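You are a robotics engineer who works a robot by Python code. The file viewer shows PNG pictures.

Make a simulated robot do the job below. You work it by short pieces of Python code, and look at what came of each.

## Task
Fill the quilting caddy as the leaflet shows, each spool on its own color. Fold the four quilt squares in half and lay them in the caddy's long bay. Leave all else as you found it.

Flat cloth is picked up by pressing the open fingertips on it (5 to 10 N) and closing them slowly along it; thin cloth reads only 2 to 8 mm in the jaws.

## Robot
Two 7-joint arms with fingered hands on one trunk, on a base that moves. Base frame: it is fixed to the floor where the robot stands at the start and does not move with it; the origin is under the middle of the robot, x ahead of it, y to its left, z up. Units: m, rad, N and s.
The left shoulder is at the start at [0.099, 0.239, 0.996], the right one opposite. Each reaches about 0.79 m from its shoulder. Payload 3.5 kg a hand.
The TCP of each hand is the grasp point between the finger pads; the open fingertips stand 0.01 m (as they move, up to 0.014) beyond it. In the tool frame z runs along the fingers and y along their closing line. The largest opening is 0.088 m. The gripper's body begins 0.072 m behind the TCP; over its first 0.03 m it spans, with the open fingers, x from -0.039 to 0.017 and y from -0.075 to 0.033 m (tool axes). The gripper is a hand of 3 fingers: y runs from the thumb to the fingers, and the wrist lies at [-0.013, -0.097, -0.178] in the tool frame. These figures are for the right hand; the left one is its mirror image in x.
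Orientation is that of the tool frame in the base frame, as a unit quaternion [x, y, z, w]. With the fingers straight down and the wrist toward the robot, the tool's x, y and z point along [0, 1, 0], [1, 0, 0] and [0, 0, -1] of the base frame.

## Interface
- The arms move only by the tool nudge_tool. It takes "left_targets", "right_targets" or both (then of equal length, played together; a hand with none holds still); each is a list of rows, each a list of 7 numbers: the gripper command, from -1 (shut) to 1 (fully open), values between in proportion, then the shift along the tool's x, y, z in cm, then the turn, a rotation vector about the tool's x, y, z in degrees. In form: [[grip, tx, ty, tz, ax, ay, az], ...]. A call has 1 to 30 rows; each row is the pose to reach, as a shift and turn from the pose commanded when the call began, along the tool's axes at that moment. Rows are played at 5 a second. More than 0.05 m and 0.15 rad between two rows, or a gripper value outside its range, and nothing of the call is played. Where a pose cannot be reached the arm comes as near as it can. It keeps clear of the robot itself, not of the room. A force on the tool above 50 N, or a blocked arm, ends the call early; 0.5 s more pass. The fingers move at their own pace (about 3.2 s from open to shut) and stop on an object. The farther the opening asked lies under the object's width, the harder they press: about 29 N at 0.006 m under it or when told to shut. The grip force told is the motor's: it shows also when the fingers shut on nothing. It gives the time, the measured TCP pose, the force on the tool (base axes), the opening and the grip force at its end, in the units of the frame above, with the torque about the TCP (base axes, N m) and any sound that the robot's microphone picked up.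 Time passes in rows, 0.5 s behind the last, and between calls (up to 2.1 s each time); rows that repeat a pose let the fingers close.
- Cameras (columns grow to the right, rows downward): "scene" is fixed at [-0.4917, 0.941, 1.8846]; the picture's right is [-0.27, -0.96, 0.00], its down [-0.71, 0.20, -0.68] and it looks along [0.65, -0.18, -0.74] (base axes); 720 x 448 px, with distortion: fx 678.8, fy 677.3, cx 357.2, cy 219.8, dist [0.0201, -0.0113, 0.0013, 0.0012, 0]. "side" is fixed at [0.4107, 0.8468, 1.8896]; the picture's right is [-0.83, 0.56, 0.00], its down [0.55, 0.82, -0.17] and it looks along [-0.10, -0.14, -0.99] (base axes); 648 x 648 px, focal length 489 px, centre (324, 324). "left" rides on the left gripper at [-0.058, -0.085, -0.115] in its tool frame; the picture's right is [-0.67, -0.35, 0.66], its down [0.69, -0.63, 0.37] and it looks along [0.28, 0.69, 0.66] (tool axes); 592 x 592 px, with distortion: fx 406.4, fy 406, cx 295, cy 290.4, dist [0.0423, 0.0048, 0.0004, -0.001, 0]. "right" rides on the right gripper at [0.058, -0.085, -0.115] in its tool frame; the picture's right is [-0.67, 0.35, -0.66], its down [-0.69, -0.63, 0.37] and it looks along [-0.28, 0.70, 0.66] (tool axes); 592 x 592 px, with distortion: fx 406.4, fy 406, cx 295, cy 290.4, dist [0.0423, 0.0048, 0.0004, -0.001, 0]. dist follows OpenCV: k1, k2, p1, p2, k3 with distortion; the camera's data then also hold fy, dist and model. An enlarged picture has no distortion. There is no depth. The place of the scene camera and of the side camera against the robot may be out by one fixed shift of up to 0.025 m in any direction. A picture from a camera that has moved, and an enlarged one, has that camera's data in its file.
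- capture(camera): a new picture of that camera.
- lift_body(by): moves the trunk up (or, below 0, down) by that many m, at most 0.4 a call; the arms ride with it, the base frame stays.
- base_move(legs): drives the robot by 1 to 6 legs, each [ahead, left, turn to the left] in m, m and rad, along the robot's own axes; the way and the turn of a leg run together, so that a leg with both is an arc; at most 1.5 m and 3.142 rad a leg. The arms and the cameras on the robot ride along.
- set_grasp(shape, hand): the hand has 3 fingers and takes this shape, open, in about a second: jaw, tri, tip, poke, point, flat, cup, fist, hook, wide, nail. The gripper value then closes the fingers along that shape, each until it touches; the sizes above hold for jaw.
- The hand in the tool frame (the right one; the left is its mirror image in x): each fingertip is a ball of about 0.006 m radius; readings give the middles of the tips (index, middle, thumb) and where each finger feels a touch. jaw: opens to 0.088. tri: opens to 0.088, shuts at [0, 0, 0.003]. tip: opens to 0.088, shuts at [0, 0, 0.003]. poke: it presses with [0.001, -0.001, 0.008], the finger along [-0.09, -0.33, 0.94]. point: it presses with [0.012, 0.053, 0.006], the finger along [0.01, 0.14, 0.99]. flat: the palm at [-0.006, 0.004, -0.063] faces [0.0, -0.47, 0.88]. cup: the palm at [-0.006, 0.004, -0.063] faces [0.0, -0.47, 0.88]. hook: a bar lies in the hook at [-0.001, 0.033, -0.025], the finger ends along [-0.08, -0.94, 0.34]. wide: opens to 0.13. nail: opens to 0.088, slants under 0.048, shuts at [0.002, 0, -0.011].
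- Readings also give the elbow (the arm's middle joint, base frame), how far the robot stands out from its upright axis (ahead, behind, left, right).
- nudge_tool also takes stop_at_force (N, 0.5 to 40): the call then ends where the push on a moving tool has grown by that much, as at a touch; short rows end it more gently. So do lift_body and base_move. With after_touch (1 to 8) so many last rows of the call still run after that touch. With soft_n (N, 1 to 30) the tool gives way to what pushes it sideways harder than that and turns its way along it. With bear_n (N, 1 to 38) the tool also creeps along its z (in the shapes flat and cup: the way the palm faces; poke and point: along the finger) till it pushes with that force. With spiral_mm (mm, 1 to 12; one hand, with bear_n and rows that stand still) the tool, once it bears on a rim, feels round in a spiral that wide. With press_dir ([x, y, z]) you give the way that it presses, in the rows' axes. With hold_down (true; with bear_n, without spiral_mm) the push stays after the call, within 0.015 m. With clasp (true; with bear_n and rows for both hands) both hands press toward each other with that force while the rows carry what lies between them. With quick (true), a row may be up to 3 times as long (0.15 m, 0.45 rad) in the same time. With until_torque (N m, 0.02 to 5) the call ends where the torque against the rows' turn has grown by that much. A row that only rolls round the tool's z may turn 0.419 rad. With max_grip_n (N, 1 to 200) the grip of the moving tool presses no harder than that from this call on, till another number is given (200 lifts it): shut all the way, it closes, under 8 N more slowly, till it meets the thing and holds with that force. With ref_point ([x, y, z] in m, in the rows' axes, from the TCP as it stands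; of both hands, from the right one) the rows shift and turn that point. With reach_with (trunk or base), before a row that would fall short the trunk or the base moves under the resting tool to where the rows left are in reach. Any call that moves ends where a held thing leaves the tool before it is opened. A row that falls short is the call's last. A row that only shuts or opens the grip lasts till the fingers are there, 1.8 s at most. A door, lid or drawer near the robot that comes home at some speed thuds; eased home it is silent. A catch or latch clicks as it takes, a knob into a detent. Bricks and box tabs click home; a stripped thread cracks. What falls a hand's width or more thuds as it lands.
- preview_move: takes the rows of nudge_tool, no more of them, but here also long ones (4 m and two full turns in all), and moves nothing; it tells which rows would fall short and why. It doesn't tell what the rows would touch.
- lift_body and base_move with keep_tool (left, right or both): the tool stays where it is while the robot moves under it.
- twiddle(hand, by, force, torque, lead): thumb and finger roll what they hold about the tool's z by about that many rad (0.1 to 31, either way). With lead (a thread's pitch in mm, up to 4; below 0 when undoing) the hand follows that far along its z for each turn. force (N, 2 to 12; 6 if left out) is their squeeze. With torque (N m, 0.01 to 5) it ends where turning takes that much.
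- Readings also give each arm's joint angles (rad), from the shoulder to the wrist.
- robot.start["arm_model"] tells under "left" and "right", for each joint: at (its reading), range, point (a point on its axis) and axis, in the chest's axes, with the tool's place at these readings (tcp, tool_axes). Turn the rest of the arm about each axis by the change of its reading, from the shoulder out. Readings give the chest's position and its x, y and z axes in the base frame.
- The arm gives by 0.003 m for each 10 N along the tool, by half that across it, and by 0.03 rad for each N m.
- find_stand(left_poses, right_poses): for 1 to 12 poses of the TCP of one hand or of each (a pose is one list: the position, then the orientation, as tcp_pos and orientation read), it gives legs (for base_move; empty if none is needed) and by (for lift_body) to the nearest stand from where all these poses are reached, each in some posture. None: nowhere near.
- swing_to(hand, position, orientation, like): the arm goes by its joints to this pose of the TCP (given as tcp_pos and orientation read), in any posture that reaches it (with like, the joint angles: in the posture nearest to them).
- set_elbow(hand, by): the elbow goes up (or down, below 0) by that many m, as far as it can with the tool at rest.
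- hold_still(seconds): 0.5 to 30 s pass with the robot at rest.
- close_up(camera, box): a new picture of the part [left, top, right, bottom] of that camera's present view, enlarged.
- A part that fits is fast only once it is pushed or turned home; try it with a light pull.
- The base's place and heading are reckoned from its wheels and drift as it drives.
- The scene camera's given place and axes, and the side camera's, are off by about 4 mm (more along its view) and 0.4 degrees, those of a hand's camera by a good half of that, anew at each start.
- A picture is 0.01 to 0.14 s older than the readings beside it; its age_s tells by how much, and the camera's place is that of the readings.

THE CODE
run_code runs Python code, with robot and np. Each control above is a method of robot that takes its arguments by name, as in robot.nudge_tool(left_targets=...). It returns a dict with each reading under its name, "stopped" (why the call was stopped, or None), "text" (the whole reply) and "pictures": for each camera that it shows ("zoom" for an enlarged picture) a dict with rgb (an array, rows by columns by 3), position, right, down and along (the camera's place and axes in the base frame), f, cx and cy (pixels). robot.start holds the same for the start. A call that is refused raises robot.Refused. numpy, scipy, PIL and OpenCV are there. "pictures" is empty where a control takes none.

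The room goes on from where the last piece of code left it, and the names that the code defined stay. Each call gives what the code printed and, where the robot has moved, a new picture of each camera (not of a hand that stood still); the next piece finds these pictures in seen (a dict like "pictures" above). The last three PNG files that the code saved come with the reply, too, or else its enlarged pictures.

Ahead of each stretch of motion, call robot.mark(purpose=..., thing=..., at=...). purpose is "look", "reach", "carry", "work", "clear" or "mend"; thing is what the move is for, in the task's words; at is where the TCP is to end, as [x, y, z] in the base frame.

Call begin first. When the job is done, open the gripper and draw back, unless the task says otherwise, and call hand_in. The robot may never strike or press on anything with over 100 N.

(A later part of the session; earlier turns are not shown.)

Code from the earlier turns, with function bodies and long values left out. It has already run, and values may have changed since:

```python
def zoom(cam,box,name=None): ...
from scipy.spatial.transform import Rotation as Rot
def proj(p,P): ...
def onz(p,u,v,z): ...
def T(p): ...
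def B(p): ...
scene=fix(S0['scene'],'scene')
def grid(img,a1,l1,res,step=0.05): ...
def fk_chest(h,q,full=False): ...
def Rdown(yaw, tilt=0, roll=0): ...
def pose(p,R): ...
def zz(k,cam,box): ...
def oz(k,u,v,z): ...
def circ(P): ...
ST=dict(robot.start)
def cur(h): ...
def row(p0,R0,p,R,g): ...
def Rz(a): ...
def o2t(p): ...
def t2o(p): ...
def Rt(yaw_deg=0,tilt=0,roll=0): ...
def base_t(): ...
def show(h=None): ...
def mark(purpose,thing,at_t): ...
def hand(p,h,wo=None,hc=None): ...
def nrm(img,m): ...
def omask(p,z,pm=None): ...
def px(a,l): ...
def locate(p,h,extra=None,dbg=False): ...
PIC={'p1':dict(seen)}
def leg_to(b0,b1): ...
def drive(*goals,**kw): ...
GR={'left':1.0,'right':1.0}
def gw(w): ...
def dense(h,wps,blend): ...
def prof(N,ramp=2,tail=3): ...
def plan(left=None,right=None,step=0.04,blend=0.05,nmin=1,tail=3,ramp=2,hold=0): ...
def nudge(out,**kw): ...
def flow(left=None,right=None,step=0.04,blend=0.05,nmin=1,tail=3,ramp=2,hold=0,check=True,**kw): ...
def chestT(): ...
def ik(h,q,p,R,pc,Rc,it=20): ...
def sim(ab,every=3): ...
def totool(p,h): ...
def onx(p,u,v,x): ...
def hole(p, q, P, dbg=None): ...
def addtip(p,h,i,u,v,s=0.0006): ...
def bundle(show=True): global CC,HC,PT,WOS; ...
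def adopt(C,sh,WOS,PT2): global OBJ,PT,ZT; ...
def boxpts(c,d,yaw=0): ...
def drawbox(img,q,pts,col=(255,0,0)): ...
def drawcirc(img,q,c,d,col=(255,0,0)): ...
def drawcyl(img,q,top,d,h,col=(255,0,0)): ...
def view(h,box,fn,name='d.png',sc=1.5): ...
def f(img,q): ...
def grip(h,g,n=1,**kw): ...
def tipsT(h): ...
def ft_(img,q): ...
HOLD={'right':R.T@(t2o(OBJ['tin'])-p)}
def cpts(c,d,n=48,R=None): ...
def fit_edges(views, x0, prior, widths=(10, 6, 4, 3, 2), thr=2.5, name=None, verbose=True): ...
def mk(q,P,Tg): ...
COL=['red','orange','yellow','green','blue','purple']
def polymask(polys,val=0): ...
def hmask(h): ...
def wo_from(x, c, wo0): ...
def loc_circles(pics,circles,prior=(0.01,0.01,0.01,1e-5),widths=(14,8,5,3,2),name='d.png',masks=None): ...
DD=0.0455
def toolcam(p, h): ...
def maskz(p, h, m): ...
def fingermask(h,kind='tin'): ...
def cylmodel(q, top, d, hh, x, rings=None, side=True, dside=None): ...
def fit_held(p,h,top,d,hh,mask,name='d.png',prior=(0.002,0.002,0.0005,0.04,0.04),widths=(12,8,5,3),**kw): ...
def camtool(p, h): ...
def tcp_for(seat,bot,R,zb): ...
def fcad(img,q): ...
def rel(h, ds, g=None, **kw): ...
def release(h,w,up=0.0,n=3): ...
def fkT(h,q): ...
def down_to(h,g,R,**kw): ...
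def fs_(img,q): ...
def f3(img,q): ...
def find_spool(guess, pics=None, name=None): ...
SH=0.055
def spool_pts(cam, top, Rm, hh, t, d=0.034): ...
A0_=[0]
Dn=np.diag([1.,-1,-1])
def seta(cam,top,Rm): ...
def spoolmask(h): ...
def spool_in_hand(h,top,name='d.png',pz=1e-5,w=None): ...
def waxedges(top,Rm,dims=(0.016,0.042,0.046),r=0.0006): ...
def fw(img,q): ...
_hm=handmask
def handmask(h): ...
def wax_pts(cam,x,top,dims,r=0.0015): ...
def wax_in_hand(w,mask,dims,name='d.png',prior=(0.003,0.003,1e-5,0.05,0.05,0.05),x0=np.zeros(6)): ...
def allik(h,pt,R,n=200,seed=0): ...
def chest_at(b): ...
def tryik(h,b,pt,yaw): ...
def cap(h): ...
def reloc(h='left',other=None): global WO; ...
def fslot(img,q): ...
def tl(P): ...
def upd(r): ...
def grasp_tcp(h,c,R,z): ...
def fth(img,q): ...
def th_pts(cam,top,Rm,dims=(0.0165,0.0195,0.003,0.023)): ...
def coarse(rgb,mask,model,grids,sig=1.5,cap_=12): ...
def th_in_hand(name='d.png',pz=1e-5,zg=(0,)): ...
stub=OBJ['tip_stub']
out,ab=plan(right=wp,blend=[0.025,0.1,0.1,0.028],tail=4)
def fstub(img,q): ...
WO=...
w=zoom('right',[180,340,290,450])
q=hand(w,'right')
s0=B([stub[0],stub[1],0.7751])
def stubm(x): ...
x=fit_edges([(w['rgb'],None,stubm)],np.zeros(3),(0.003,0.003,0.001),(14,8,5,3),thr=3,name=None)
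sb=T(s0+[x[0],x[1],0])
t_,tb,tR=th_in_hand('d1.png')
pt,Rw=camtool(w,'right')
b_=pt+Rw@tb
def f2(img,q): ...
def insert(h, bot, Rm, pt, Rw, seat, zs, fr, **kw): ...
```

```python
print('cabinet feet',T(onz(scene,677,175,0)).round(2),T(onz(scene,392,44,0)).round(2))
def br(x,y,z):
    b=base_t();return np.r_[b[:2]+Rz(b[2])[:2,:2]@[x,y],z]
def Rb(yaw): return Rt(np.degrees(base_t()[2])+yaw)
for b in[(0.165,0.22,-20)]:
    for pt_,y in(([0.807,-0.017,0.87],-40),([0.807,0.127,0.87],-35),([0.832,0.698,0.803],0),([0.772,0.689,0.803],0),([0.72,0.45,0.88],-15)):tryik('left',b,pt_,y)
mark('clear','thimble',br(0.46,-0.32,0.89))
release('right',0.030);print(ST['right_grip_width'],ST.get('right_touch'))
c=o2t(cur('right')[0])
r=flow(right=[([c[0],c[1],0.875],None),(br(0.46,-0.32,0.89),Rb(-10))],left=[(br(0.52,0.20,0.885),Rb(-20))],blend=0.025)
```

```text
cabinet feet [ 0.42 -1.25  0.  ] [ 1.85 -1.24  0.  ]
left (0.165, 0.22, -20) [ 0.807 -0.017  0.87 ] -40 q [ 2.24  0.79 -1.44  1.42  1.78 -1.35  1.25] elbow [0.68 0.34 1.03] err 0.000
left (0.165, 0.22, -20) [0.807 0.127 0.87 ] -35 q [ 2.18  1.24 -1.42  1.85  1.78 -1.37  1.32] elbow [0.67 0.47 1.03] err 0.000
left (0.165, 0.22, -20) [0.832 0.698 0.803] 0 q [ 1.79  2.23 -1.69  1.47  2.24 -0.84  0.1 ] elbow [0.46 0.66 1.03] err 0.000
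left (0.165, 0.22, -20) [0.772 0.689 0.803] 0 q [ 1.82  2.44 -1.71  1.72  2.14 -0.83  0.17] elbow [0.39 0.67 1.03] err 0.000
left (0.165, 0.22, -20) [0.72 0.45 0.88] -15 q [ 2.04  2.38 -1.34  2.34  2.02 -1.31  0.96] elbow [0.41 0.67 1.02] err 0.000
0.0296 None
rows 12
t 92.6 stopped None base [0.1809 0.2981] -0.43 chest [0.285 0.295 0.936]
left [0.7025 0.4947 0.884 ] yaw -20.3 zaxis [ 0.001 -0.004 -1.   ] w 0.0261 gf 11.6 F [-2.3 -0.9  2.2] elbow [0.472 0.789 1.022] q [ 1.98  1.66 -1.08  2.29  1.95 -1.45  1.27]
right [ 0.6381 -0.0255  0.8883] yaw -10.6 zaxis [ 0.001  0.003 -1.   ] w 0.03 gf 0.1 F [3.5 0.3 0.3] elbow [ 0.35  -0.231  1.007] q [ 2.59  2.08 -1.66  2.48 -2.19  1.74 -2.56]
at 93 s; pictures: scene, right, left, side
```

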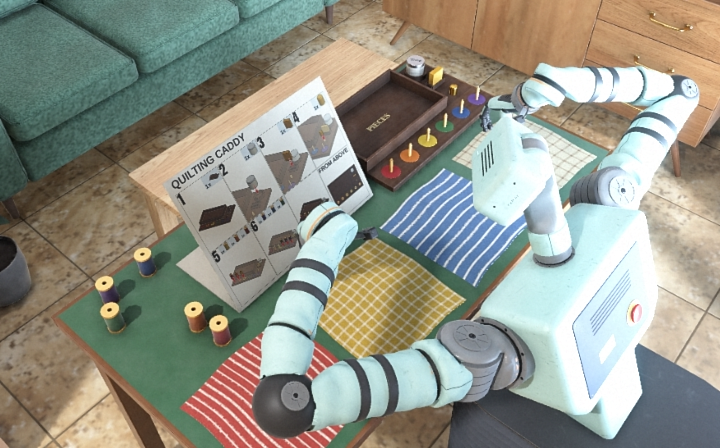

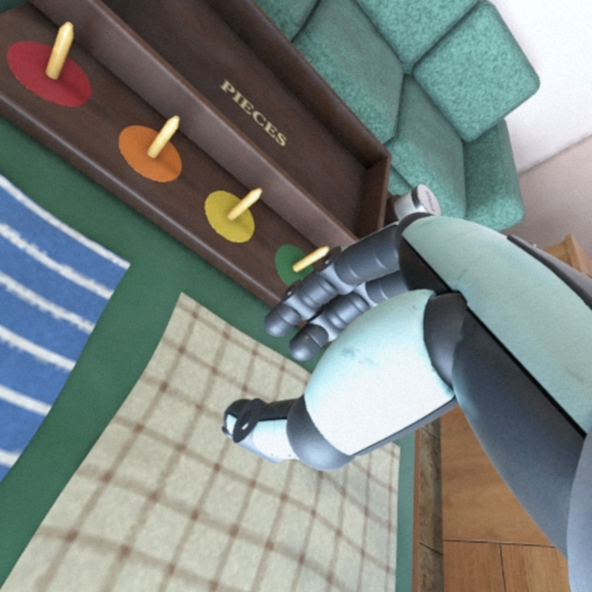

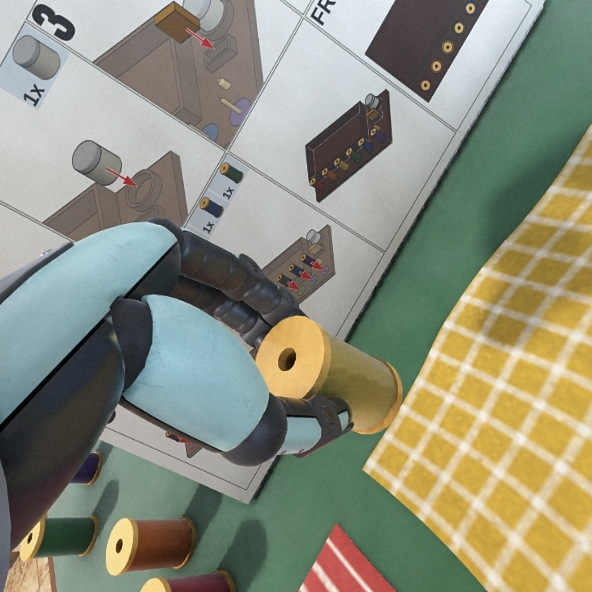

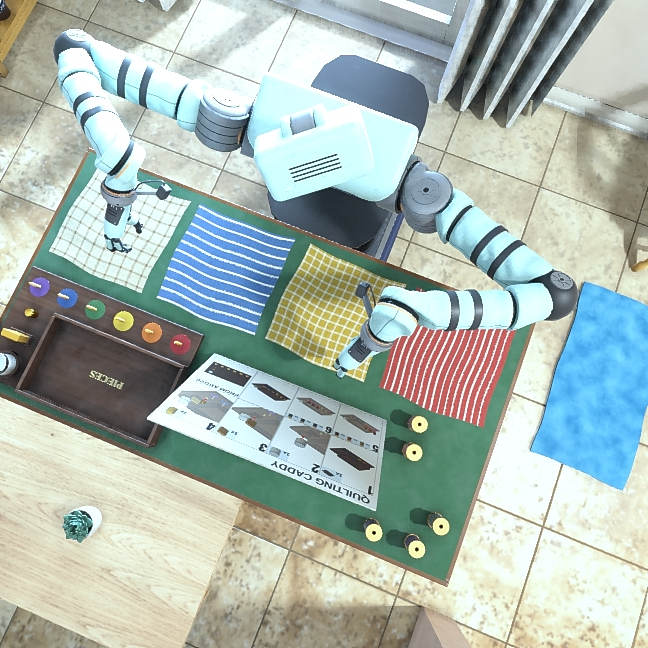

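```python
peg={c:(OBJ['disc_'+c]+OBJ['tip_'+c])/2*[1,1,0]+[0,0,0.8151] for c in COL}
mark('carry','yellow spool',[*peg['yellow'][:2],0.819])
r=drive((0.175,0.18,-7))
reloc('right')
def loc_discs(h,cols=COL,prior=(0.01,0.01,0.003,1e-5),name=None,widths=(12,8,5,3,2),extra=[]):
    global WO
    p=cap(h);m=hmask(h)
    if extra:m&=polymask(extra)
    WO=loc_circles([(p,h)],[(OBJ['disc_'+c],DD) for c in cols],prior=prior,masks=[m],name=name,widths=widths);return p
TOP0=HOLD['left'][0].copy()
t_,sb_,sR=spool_in_hand('left',TOP0,name=None)
R=Rt(-38)@sR.T;hv=tcp_for(peg['yellow'],sb_,R,0.825)
out,ab=plan(left=[([0.76,0.15,0.89],Rt(-32)),([hv[0],hv[1]+0.004,0.893],R),(hv,R)],blend=[0.1,0.02],tail=4);print(robot.preview_move(**out)['text']);sim(ab,3)
```

```text
t 94.4 stopped None base [0.1772 0.1761] -6.67 chest [0.28  0.164 0.936]
left [0.7172 0.3155 0.8844] yaw -26.9 zaxis [ 0.001  0.002 -1.   ] w 0.0257 gf 12.9 F [-2.7  2.4  0.7] elbow [0.522 0.633 1.022] q [ 1.98  1.66 -1.08  2.29  1.96 -1.46  1.27]
right [ 0.5938 -0.1942  0.8885] yaw -17.2 zaxis [ 0.001  0.003 -1.   ] w 0.03 gf 0.0 F [ 1.6  2.  -0.3] elbow [ 0.284 -0.365  1.007] q [ 2.59  2.08 -1.66  2.48 -2.19  1.74 -2.56]
code12:30: RuntimeWarning: overflow encountered in cast
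  return cv2.remap(p['rgb'],u.reshape(Ag.shape).astype(np.float32),v.reshape(Ag.shape).astype(np.float32),cv2.INTER_CUBIC)
right corr 0.99 n 8670 at [ 0.651 -0.17 ] shift vs WO mm [-1.2 -1.4] dth deg 0.00
edges 115 of 142 median px 0.33 inliers 92
top [ 0.0008  0.0016 -0.0113] bottom [ 0.0017 -0.0001  0.0437] tilt deg [1.8 0.9]
every row is in reach
left fingertips at the last pose, as now bent (base frame): [[0.697, 0.413, 0.867], [0.697, 0.427, 0.867], [0.658, 0.423, 0.867]]
left 0 [0.719 0.301 0.885] elbow [0.535 0.621 1.021] q [ 1.99  1.61 -1.09  2.27  1.94 -1.47  1.29] err 0.000
left 3 [0.747 0.199 0.888] elbow [0.615 0.537 1.019] q [ 2.08  1.22 -1.15  2.06  1.86 -1.58  1.44] err 0.000
left 6 [0.778 0.084 0.891] elbow [0.656 0.43  1.014] q [ 2.14  0.84 -1.19  1.71  1.78 -1.57  1.39] err 0.000
left 9 [ 0.803 -0.007  0.889] elbow [0.659 0.339 1.003] q [ 2.18  0.54 -1.18  1.32  1.71 -1.5   1.21] err 0.000
left 11 [ 0.805 -0.017  0.869] elbow [0.66  0.331 0.992] q [ 2.15  0.51 -1.19  1.31  1.66 -1.46  1.21] err 0.000
at 94 s; pictures: scene, right, left, side, 204_zoom.png
```

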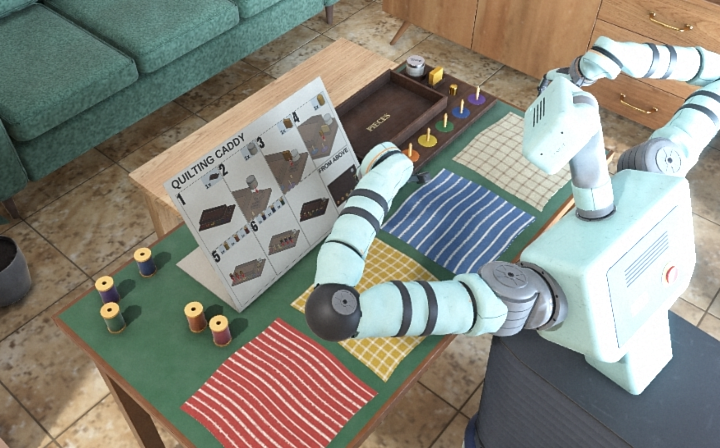

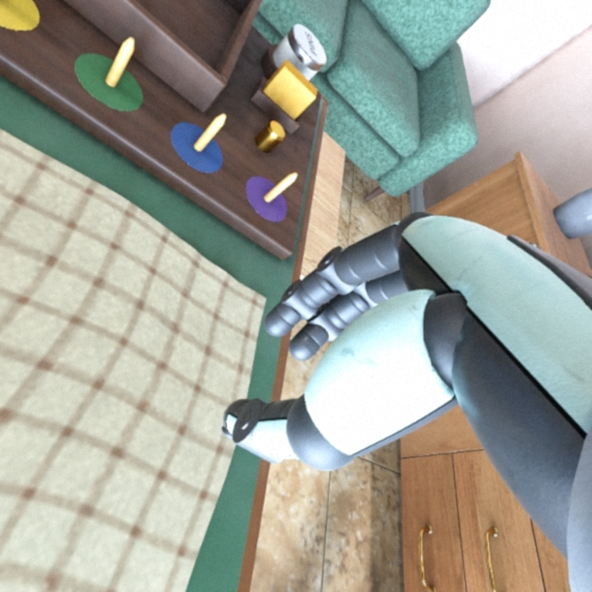

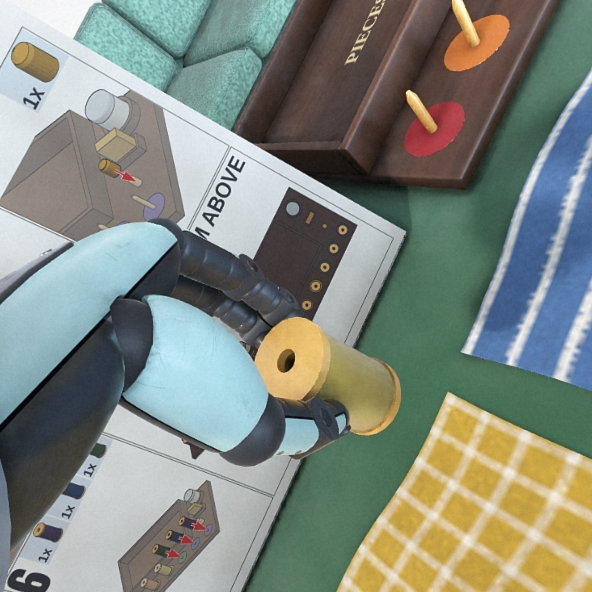

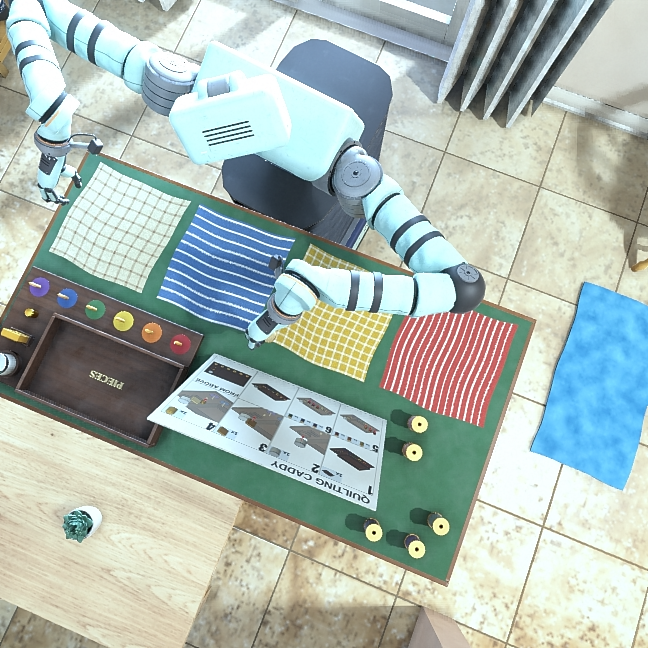

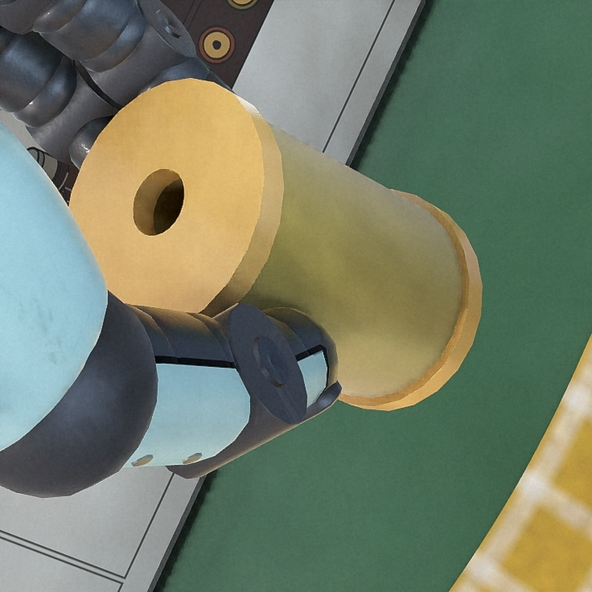

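```python
r=nudge(out);show('left')
def measure_peg(c,cols):
    global t_,sb_,sR,pt,Rw
    p=loc_discs('left',cols,prior=(0.005,0.005,0.002,1e-5),name='d.png')
    t_,sb_,sR=spool_in_hand('left',TOP0,name='d1.png');pt,Rw=camtool(p,'left');b=pt+Rw@sb_
    print('spool bottom',b.round(4),'peg',peg[c].round(4),'axis',(Rw@sR[:,2]).round(3));return b
b_=measure_peg('yellow',['yellow','green','blue'])
def f2(img,q,c='yellow'):
    drawcirc(img,q,b_,0.034,(0,255,0));drawcirc(img,q,pt+Rw@t_,0.034,(0,255,0));drawcirc(img,q,peg[c],0.003);drawcirc(img,q,OBJ['disc_'+c],DD)
uv=proj(scene,B(b_));view('scene',[int(uv[0]-40),int(uv[1]-30),int(uv[0]+40),int(uv[1]+30)],f2,'d2.png',1.2);
```

```text
t 97.2 stopped None base [0.1761 0.1748] -6.67 chest [0.279 0.162 0.936]
left [ 0.8052 -0.0182  0.8687] yaw -37.9 zaxis [ 0.016 -0.034 -0.999] w 0.0257 gf 11.8 F [-0.4  0.1  1.5] elbow [0.659 0.333 0.994] q [ 2.15  0.5  -1.19  1.31  1.66 -1.47  1.23]
edges 116 of 144 median px 0.49 inliers 104
at [ 0.807 -0.089] dA dL mm [1.4 1. ] dth deg -0.05 dz mm -0.0
edges 114 of 142 median px 0.28 inliers 97
top [ 0.0007  0.0016 -0.0112] bottom [0.0015 0.     0.0437] tilt deg [1.7 0.8]
spool bottom [ 0.8076 -0.0173  0.8242] peg [ 0.8069 -0.0169  0.8151] axis [ 0.002 -0.004 -1.   ]
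at 97 s; pictures: scene, left, side, d.png, d1.png, d2.png
```

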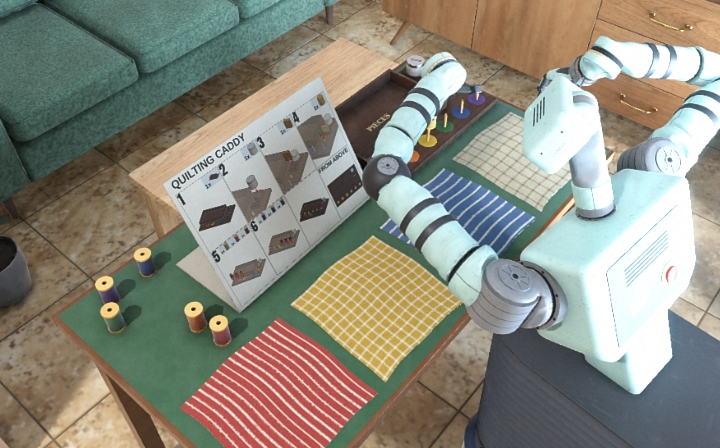

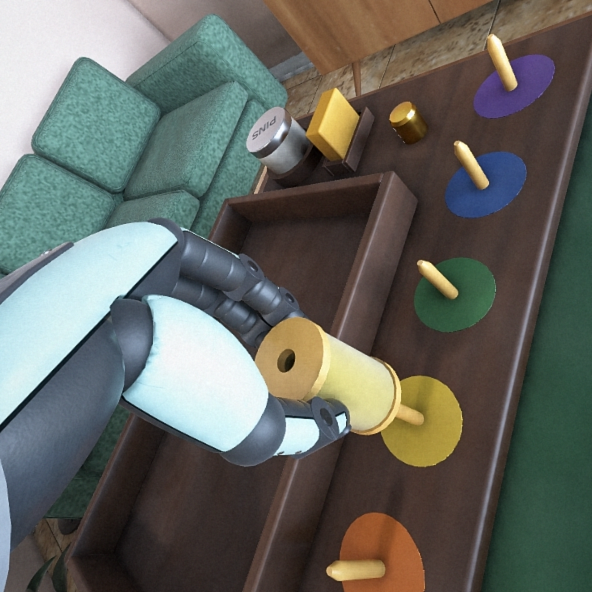

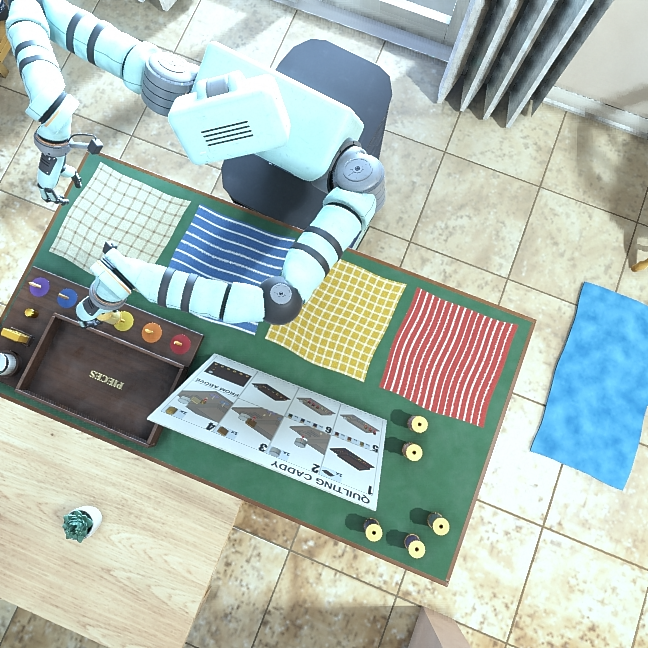

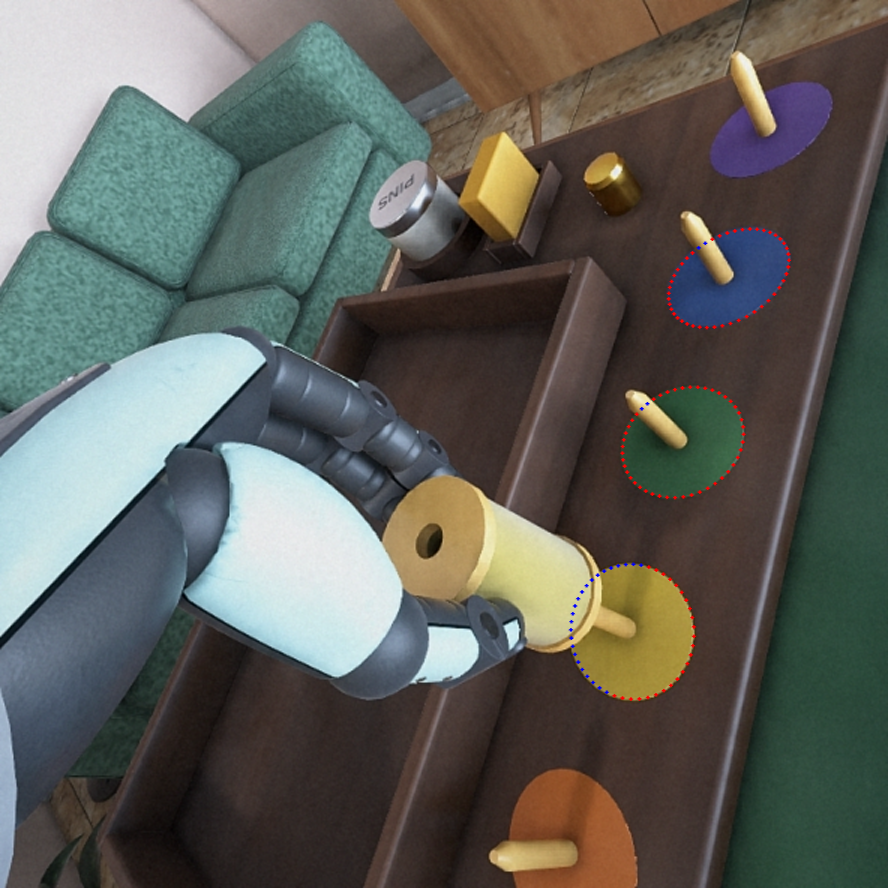

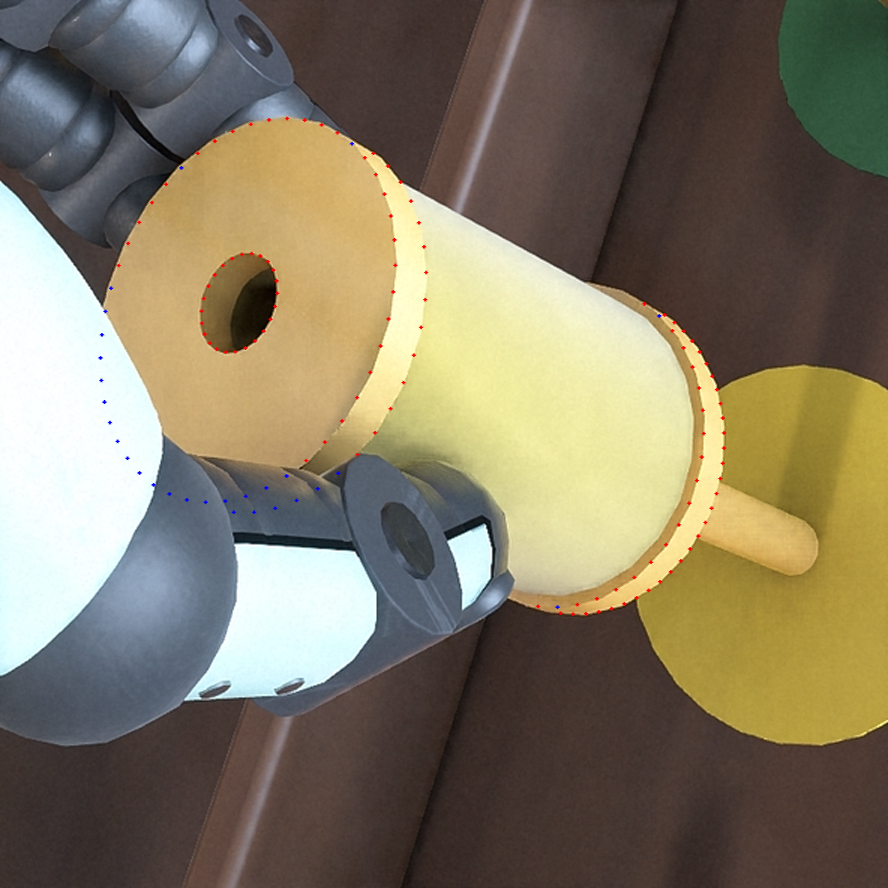

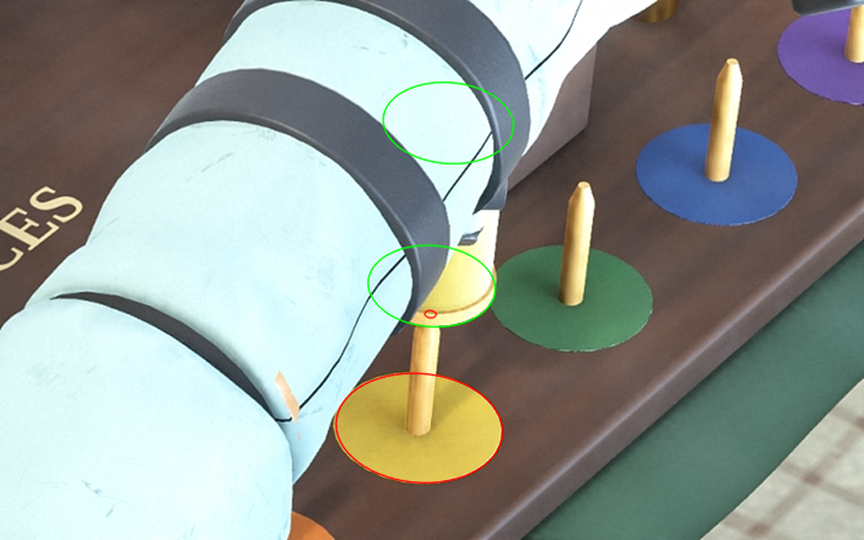

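```python
def on_peg(c):
    z0=b_[2];zs=[z0-0.003,z0-0.007,0.812,0.807,0.802,0.797,0.792,0.787,0.782,0.778,0.775,0.7735]
    return insert('left',sb_,sR,pt,Rw,peg[c],zs,[0.7]+[1]*11,stop_at_force=7)
r=on_peg('yellow')
```

```text
t 99.9 stopped None base [0.1778 0.1764] -6.72 chest [0.281 0.163 0.936]
left [ 0.8064 -0.0164  0.8188] yaw -37.8 zaxis [ 0.011 -0.027 -1.   ] w 0.0261 gf 12.2 F [-0.9  0.6  0.8] elbow [0.664 0.338 0.966] q [ 2.07  0.5  -1.22  1.36  1.56 -1.41  1.25]
bottom now [ 0.807  -0.0164  0.7744]
at 100 s; pictures: scene, left, side
```

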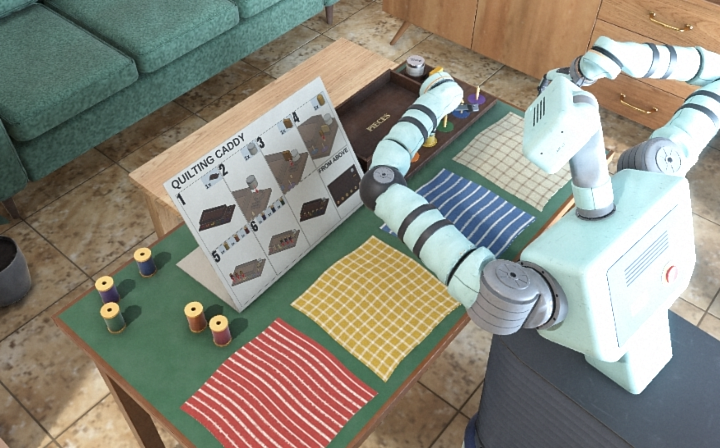

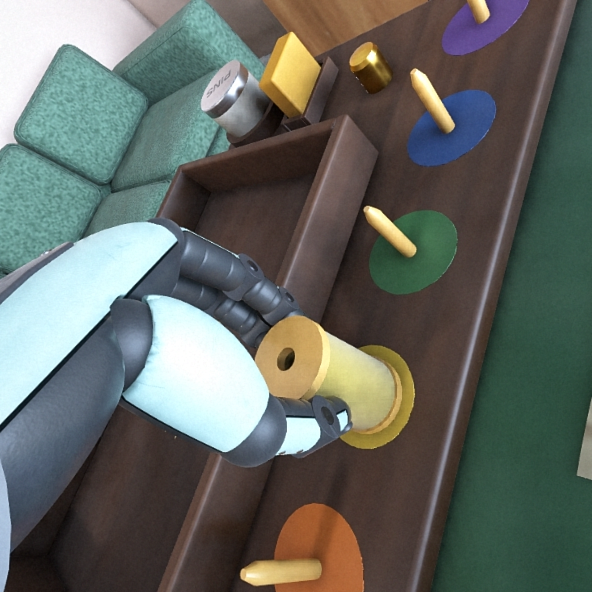

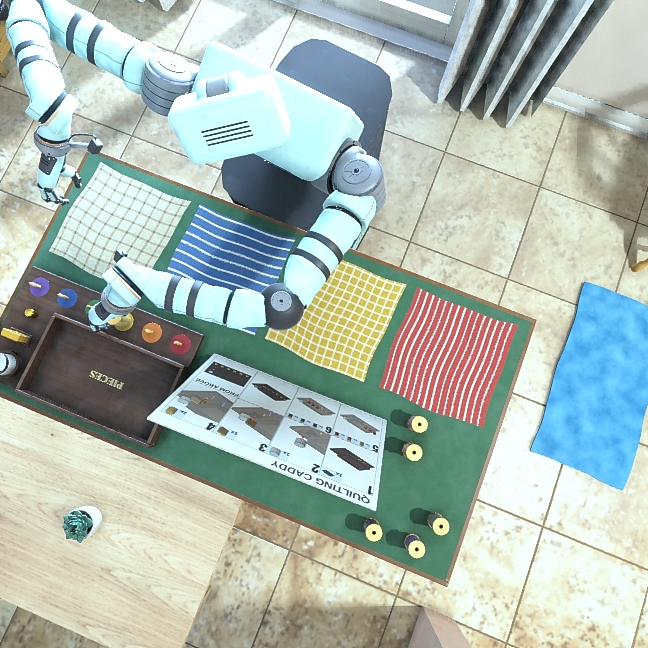

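```python
so=OBJ['sp_orange'];R=Rt(48);g=grasp_tcp('left',so,R,0.803)
c=o2t(cur('left')[0])
wp=[([c[0],c[1],0.878],None),([0.74,0.2,0.88],Rt(-20),gw(0.058)),([0.735,0.58,0.875],Rt(25)),([g[0]-0.003,g[1]-0.003,0.872],R),([g[0],g[1],0.842],R)]
out,ab=plan(left=wp,blend=[0.025,0.12,0.08,0.02],tail=4,step=0.045);print(robot.preview_move(**out)['text']);sim(ab,3)
```

```text
every row is in reach
left fingertips at the last pose, as now bent (base frame): [[0.326, 1.053, 0.837], [0.312, 1.054, 0.837], [0.314, 1.015, 0.838]]
left 0 [ 0.806 -0.016  0.833] elbow [0.665 0.334 0.972] q [ 2.09  0.5  -1.21  1.34  1.58 -1.42  1.23] err 0.000
left 3 [0.783 0.061 0.879] elbow [0.663 0.405 1.008] q [ 2.14  0.76 -1.2   1.66  1.72 -1.58  1.47] err 0.000
left 6 [0.751 0.187 0.879] elbow [0.626 0.518 1.024] q [ 2.12  1.16 -1.21  2.06  1.82 -1.66  1.68] err 0.000
left 9 [0.738 0.318 0.878] elbow [0.548 0.61  1.028] q [ 2.08  1.56 -1.21  2.27  1.88 -1.69  1.76] err 0.000
left 12 [0.737 0.449 0.877] elbow [0.451 0.661 1.028] q [ 1.99  1.93 -1.23  2.27  1.87 -1.61  1.64] err 0.000
left 15 [0.748 0.576 0.875] elbow [0.399 0.671 1.029] q [ 1.93  2.11 -1.3   2.08  1.82 -1.54  1.54] err 0.000
left 18 [0.815 0.677 0.872] elbow [0.455 0.662 1.021] q [ 1.88  1.92 -1.35  1.6   1.76 -1.57  1.55] err 0.000
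left 21 [0.832 0.697 0.842] elbow [0.472 0.658 1.014] q [ 1.83  1.86 -1.39  1.5   1.7  -1.48  1.55] err 0.000
at 100 s; pictures: scene, side
```

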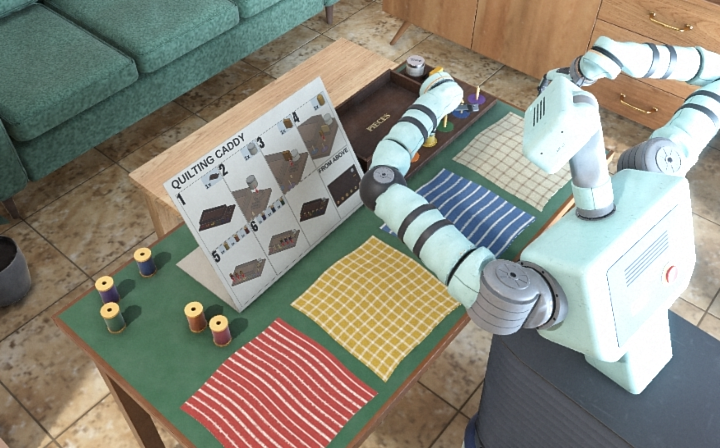

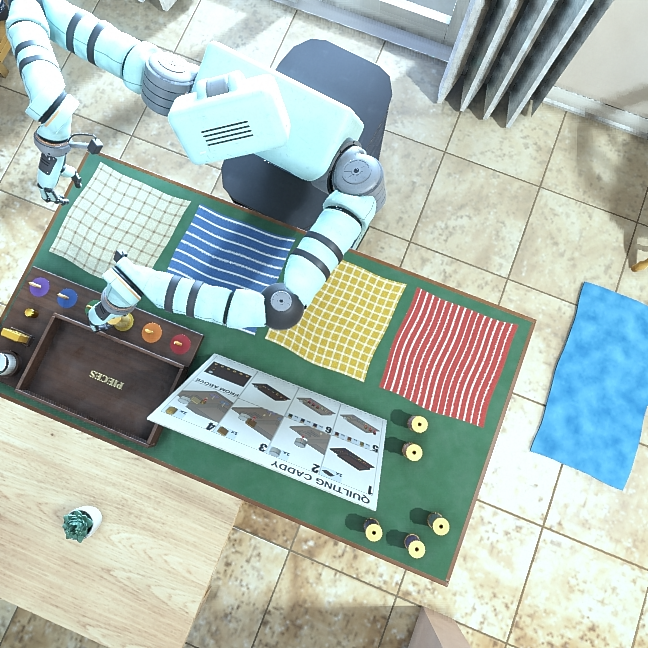

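```python
mark('clear','yellow spool',[c[0],c[1],0.878])
release('left',0.049);print(ST['left_grip_width'],ST.get('left_touch'))
mark('reach','orange spool',g)
r=flow(left=wp,blend=[0.022,0.12,0.08,0.02],tail=4,step=0.042)
def fsp(cols):
    def f(img,q):
        for c in cols:drawcyl(img,q,OBJ['sp_'+c],0.034,SH)
    return f
w,q=view('left',[230,230,560,560],fsp(['orange','red']))
```

```text
0.0476 None
rows 23
t 106.8 stopped None base [0.1778 0.1764] -6.72 chest [0.28  0.165 0.937]
left [0.8335 0.697  0.84  ] yaw 47.7 zaxis [ 0.004 -0.005 -1.   ] w 0.0558 gf 0.0 F [-1.6 -0.2  3.1] elbow [0.468 0.662 1.014] q [ 1.83  1.87 -1.39  1.51  1.7  -1.48  1.55]
at 107 s; pictures: scene, left, side, d.png
```

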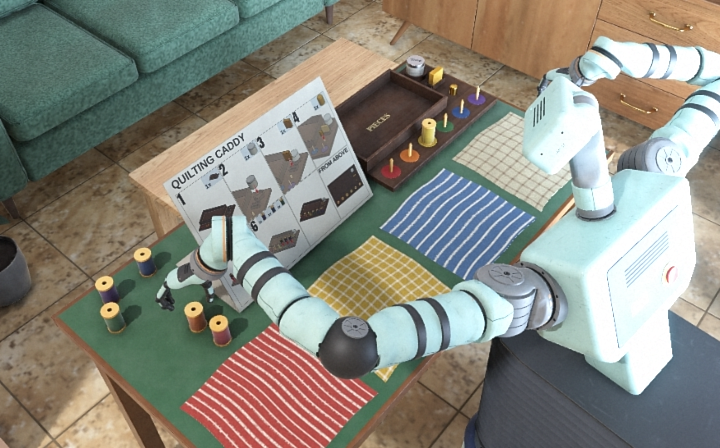

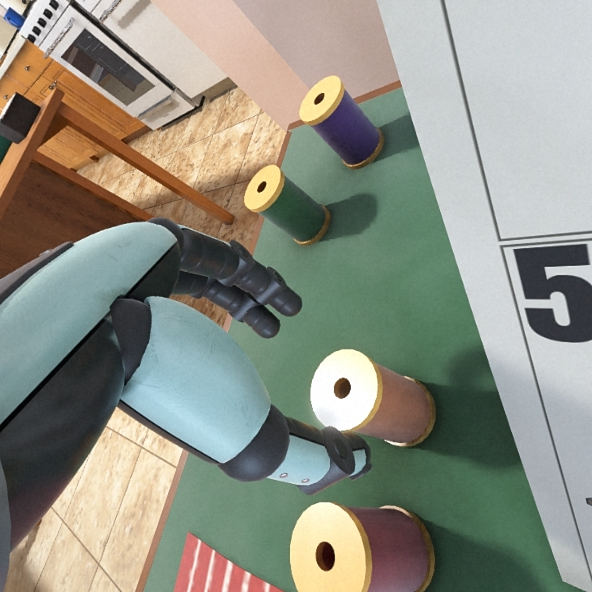

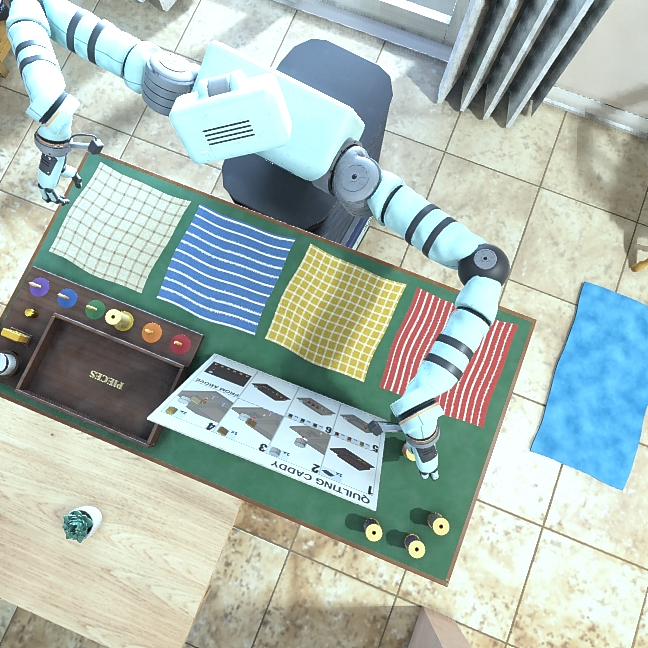

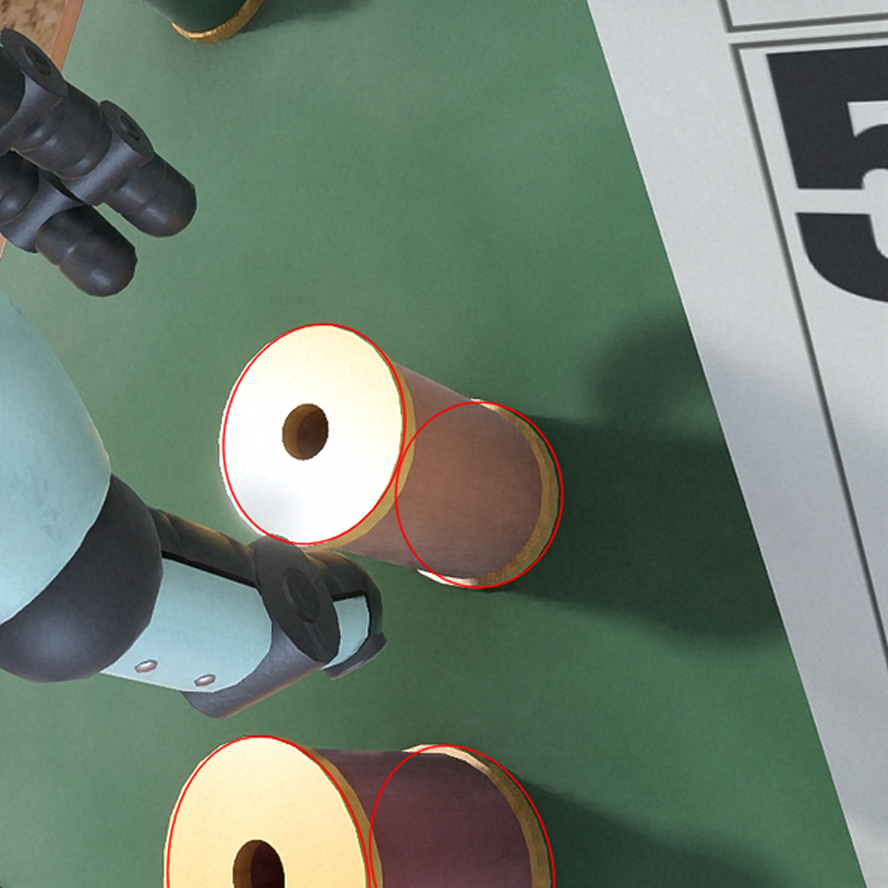

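```python
def spool_seen(c,p):
    q=hand(p,'left');t0=B(OBJ['sp_'+c]);seta(q['position'],t0,Dn);m=_hm('left') if False else polymask([[(0,200),(190,210),(305,295),(280,338),(255,345),(272,405),(345,428),(378,455),(372,485),(300,500),(0,592)]])
    f=lambda x:mk(q,*spool_pts(q['position'],t0+[x[0],x[1],0],Dn,SH,0.0042))
    gxy=np.arange(-0.005,0.0051,0.0005);x=coarse(p['rgb'],m,f,[gxy,gxy],sig=1.0)
    x=fit_edges([(p['rgb'],m,f)],x,(0.003,0.003),(3,2),thr=2);d=T([x[0],x[1],0])
    hh=hole(p,q,t0+[x[0],x[1],0]);ok=hh is not None and hh[1]-hh[2]>60 and np.linalg.norm(hh[0]-proj(q,t0+[x[0],x[1],0]))<3
    print(c,'offset mm',(d[:2]*1000).round(1),'seen',ok);return OBJ['sp_'+c]+d,ok
def pick_spool(c,yaw):
    global TOP0
    p=cap('left');s,ok=spool_seen(c,p);assert ok
    pt,Rw=camtool(p,'left');dd=grasp_tcp('left',s,Rt(yaw),0.803)-pt
    rel('left',[[dd[0]*min(1,f*3),dd[1]*min(1,f*3),dd[2]*f] for f in(0.2,0.45,0.7,0.9,1)])
    p=cap('left');s,ok=spool_seen(c,p);pt,Rw=camtool(p,'left');top=Rw.T@(s-pt);print('spool in tool',top.round(4));assert ok and np.abs(top[:2]).max()<0.005
    grip('left',-1,max_grip_n=12);TOP0=top
    return spool_in_hand('left',top)
t_,sb_,sR=pick_spool('orange',48)
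```

```text
edges 118 of 142 median px 0.25 inliers 115
orange offset mm [-0.3  0.8] seen True
t 108.2 stopped None base [0.1778 0.1764] -6.72 chest [0.28  0.165 0.937]
left [0.8323 0.6972 0.8035] yaw 47.7 zaxis [ 0.004 -0.005 -1.   ] w 0.0558 gf 0.1 F [-1.9  1.6  1.3] elbow [0.468 0.663 1.01 ] q [ 1.76  1.87 -1.42  1.54  1.63 -1.36  1.58]
edges 108 of 142 median px 0.25 inliers 101
orange offset mm [-0.3  0.7] seen True
spool in tool [ 0.0016  0.0009 -0.0109]
t 110.3 stopped None base [0.1778 0.1764] -6.72 chest [0.28  0.165 0.937]
left [0.8321 0.6976 0.8037] yaw 47.7 zaxis [ 0.004 -0.005 -1.   ] w 0.0273 gf 11.7 F [-0.5  2.3  0.5] elbow [0.468 0.663 1.01 ] q [ 1.76  1.87 -1.42  1.54  1.64 -1.36  1.58]
[[-0.0052, 0.018, 0.0032], [0.0104, 0.0191, 0.0025], [0.0004, -0.021, 0.0016]]
edges 111 of 142 median px 0.46 inliers 93
top [ 0.0035  0.0018 -0.0109] bottom [0.0024 0.0009 0.0441] tilt deg [ 0.9 -1.2]
at 110 s; pictures: scene, left, side, d.png
```

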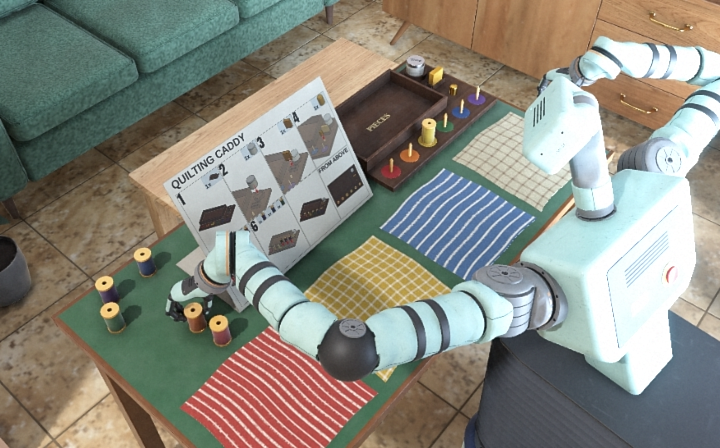

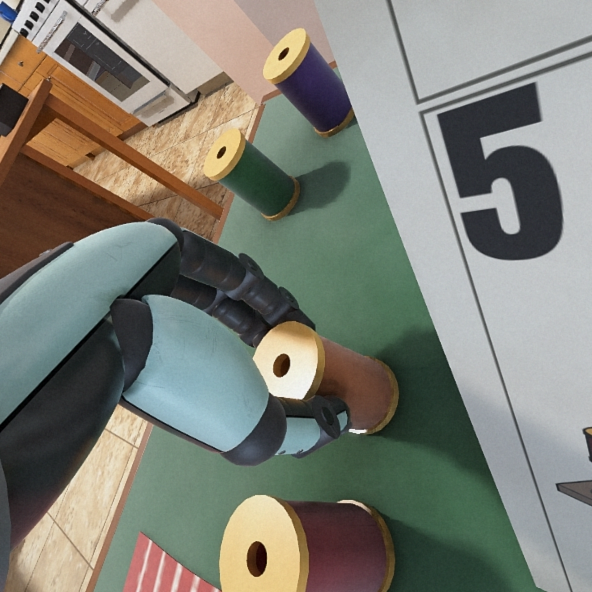

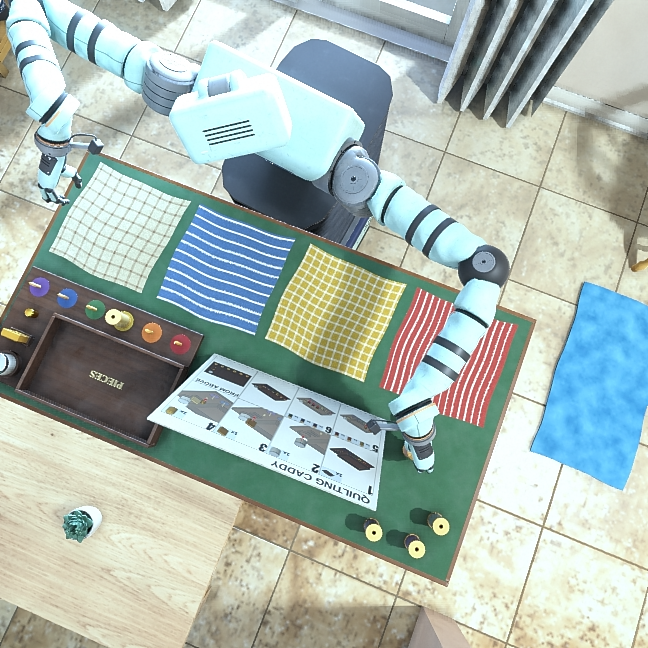

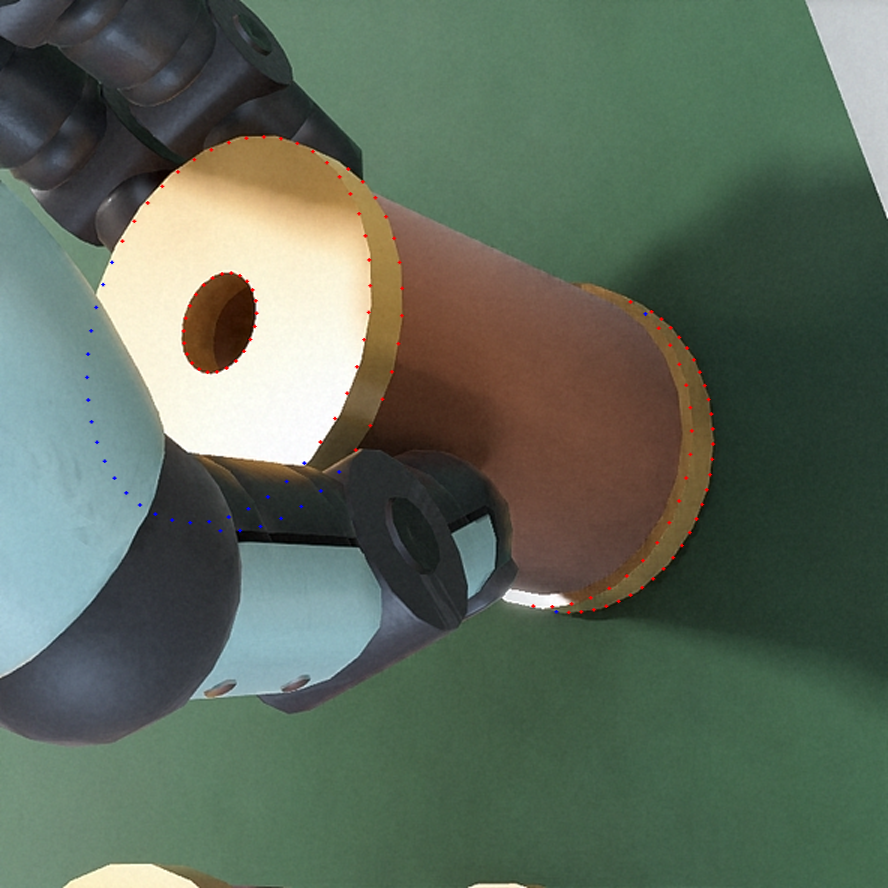

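```python
mark('carry','orange spool',[*peg['orange'][:2],0.819])
c=o2t(cur('left')[0]);R=Rt(-30)@sR.T;hv=tcp_for(peg['orange'],sb_,R,0.825)
wp=[([c[0],c[1],0.892],None),([0.735,0.58,0.892],Rt(25)),([0.735,0.22,0.892],Rt(-15)),([hv[0]-0.002,hv[1]+0.003,0.893],R),(hv,R)]
r=flow(left=wp,blend=[0.02,0.08,0.08,0.018],tail=4,step=0.042)
b_=measure_peg('orange',['orange','red','green'])
```

```text
rows 22
t 115.7 stopped None base [0.1778 0.1764] -6.72 chest [0.281 0.163 0.936]
left [0.806  0.053  0.8676] yaw -29.8 zaxis [ 0.024  0.01  -1.   ] w 0.0269 gf 11.7 F [0.4 0.7 0.2] elbow [0.663 0.39  1.   ] q [ 2.13  0.69 -1.2   1.55  1.68 -1.61  1.45]
edges 103 of 144 median px 0.29 inliers 100
at [0.807 0.031] dA dL mm [-0.2 -0.1] dth deg 0.12 dz mm -0.0
edges 110 of 142 median px 0.34 inliers 94
top [ 0.0035  0.0016 -0.0109] bottom [0.002  0.0008 0.0441] tilt deg [ 0.8 -1.6]
spool bottom [0.8076 0.0548 0.8228] peg [0.8071 0.0552 0.8151] axis [-0.002 -0.006 -1.   ]
at 116 s; pictures: scene, left, side, d.png, d1.png
```

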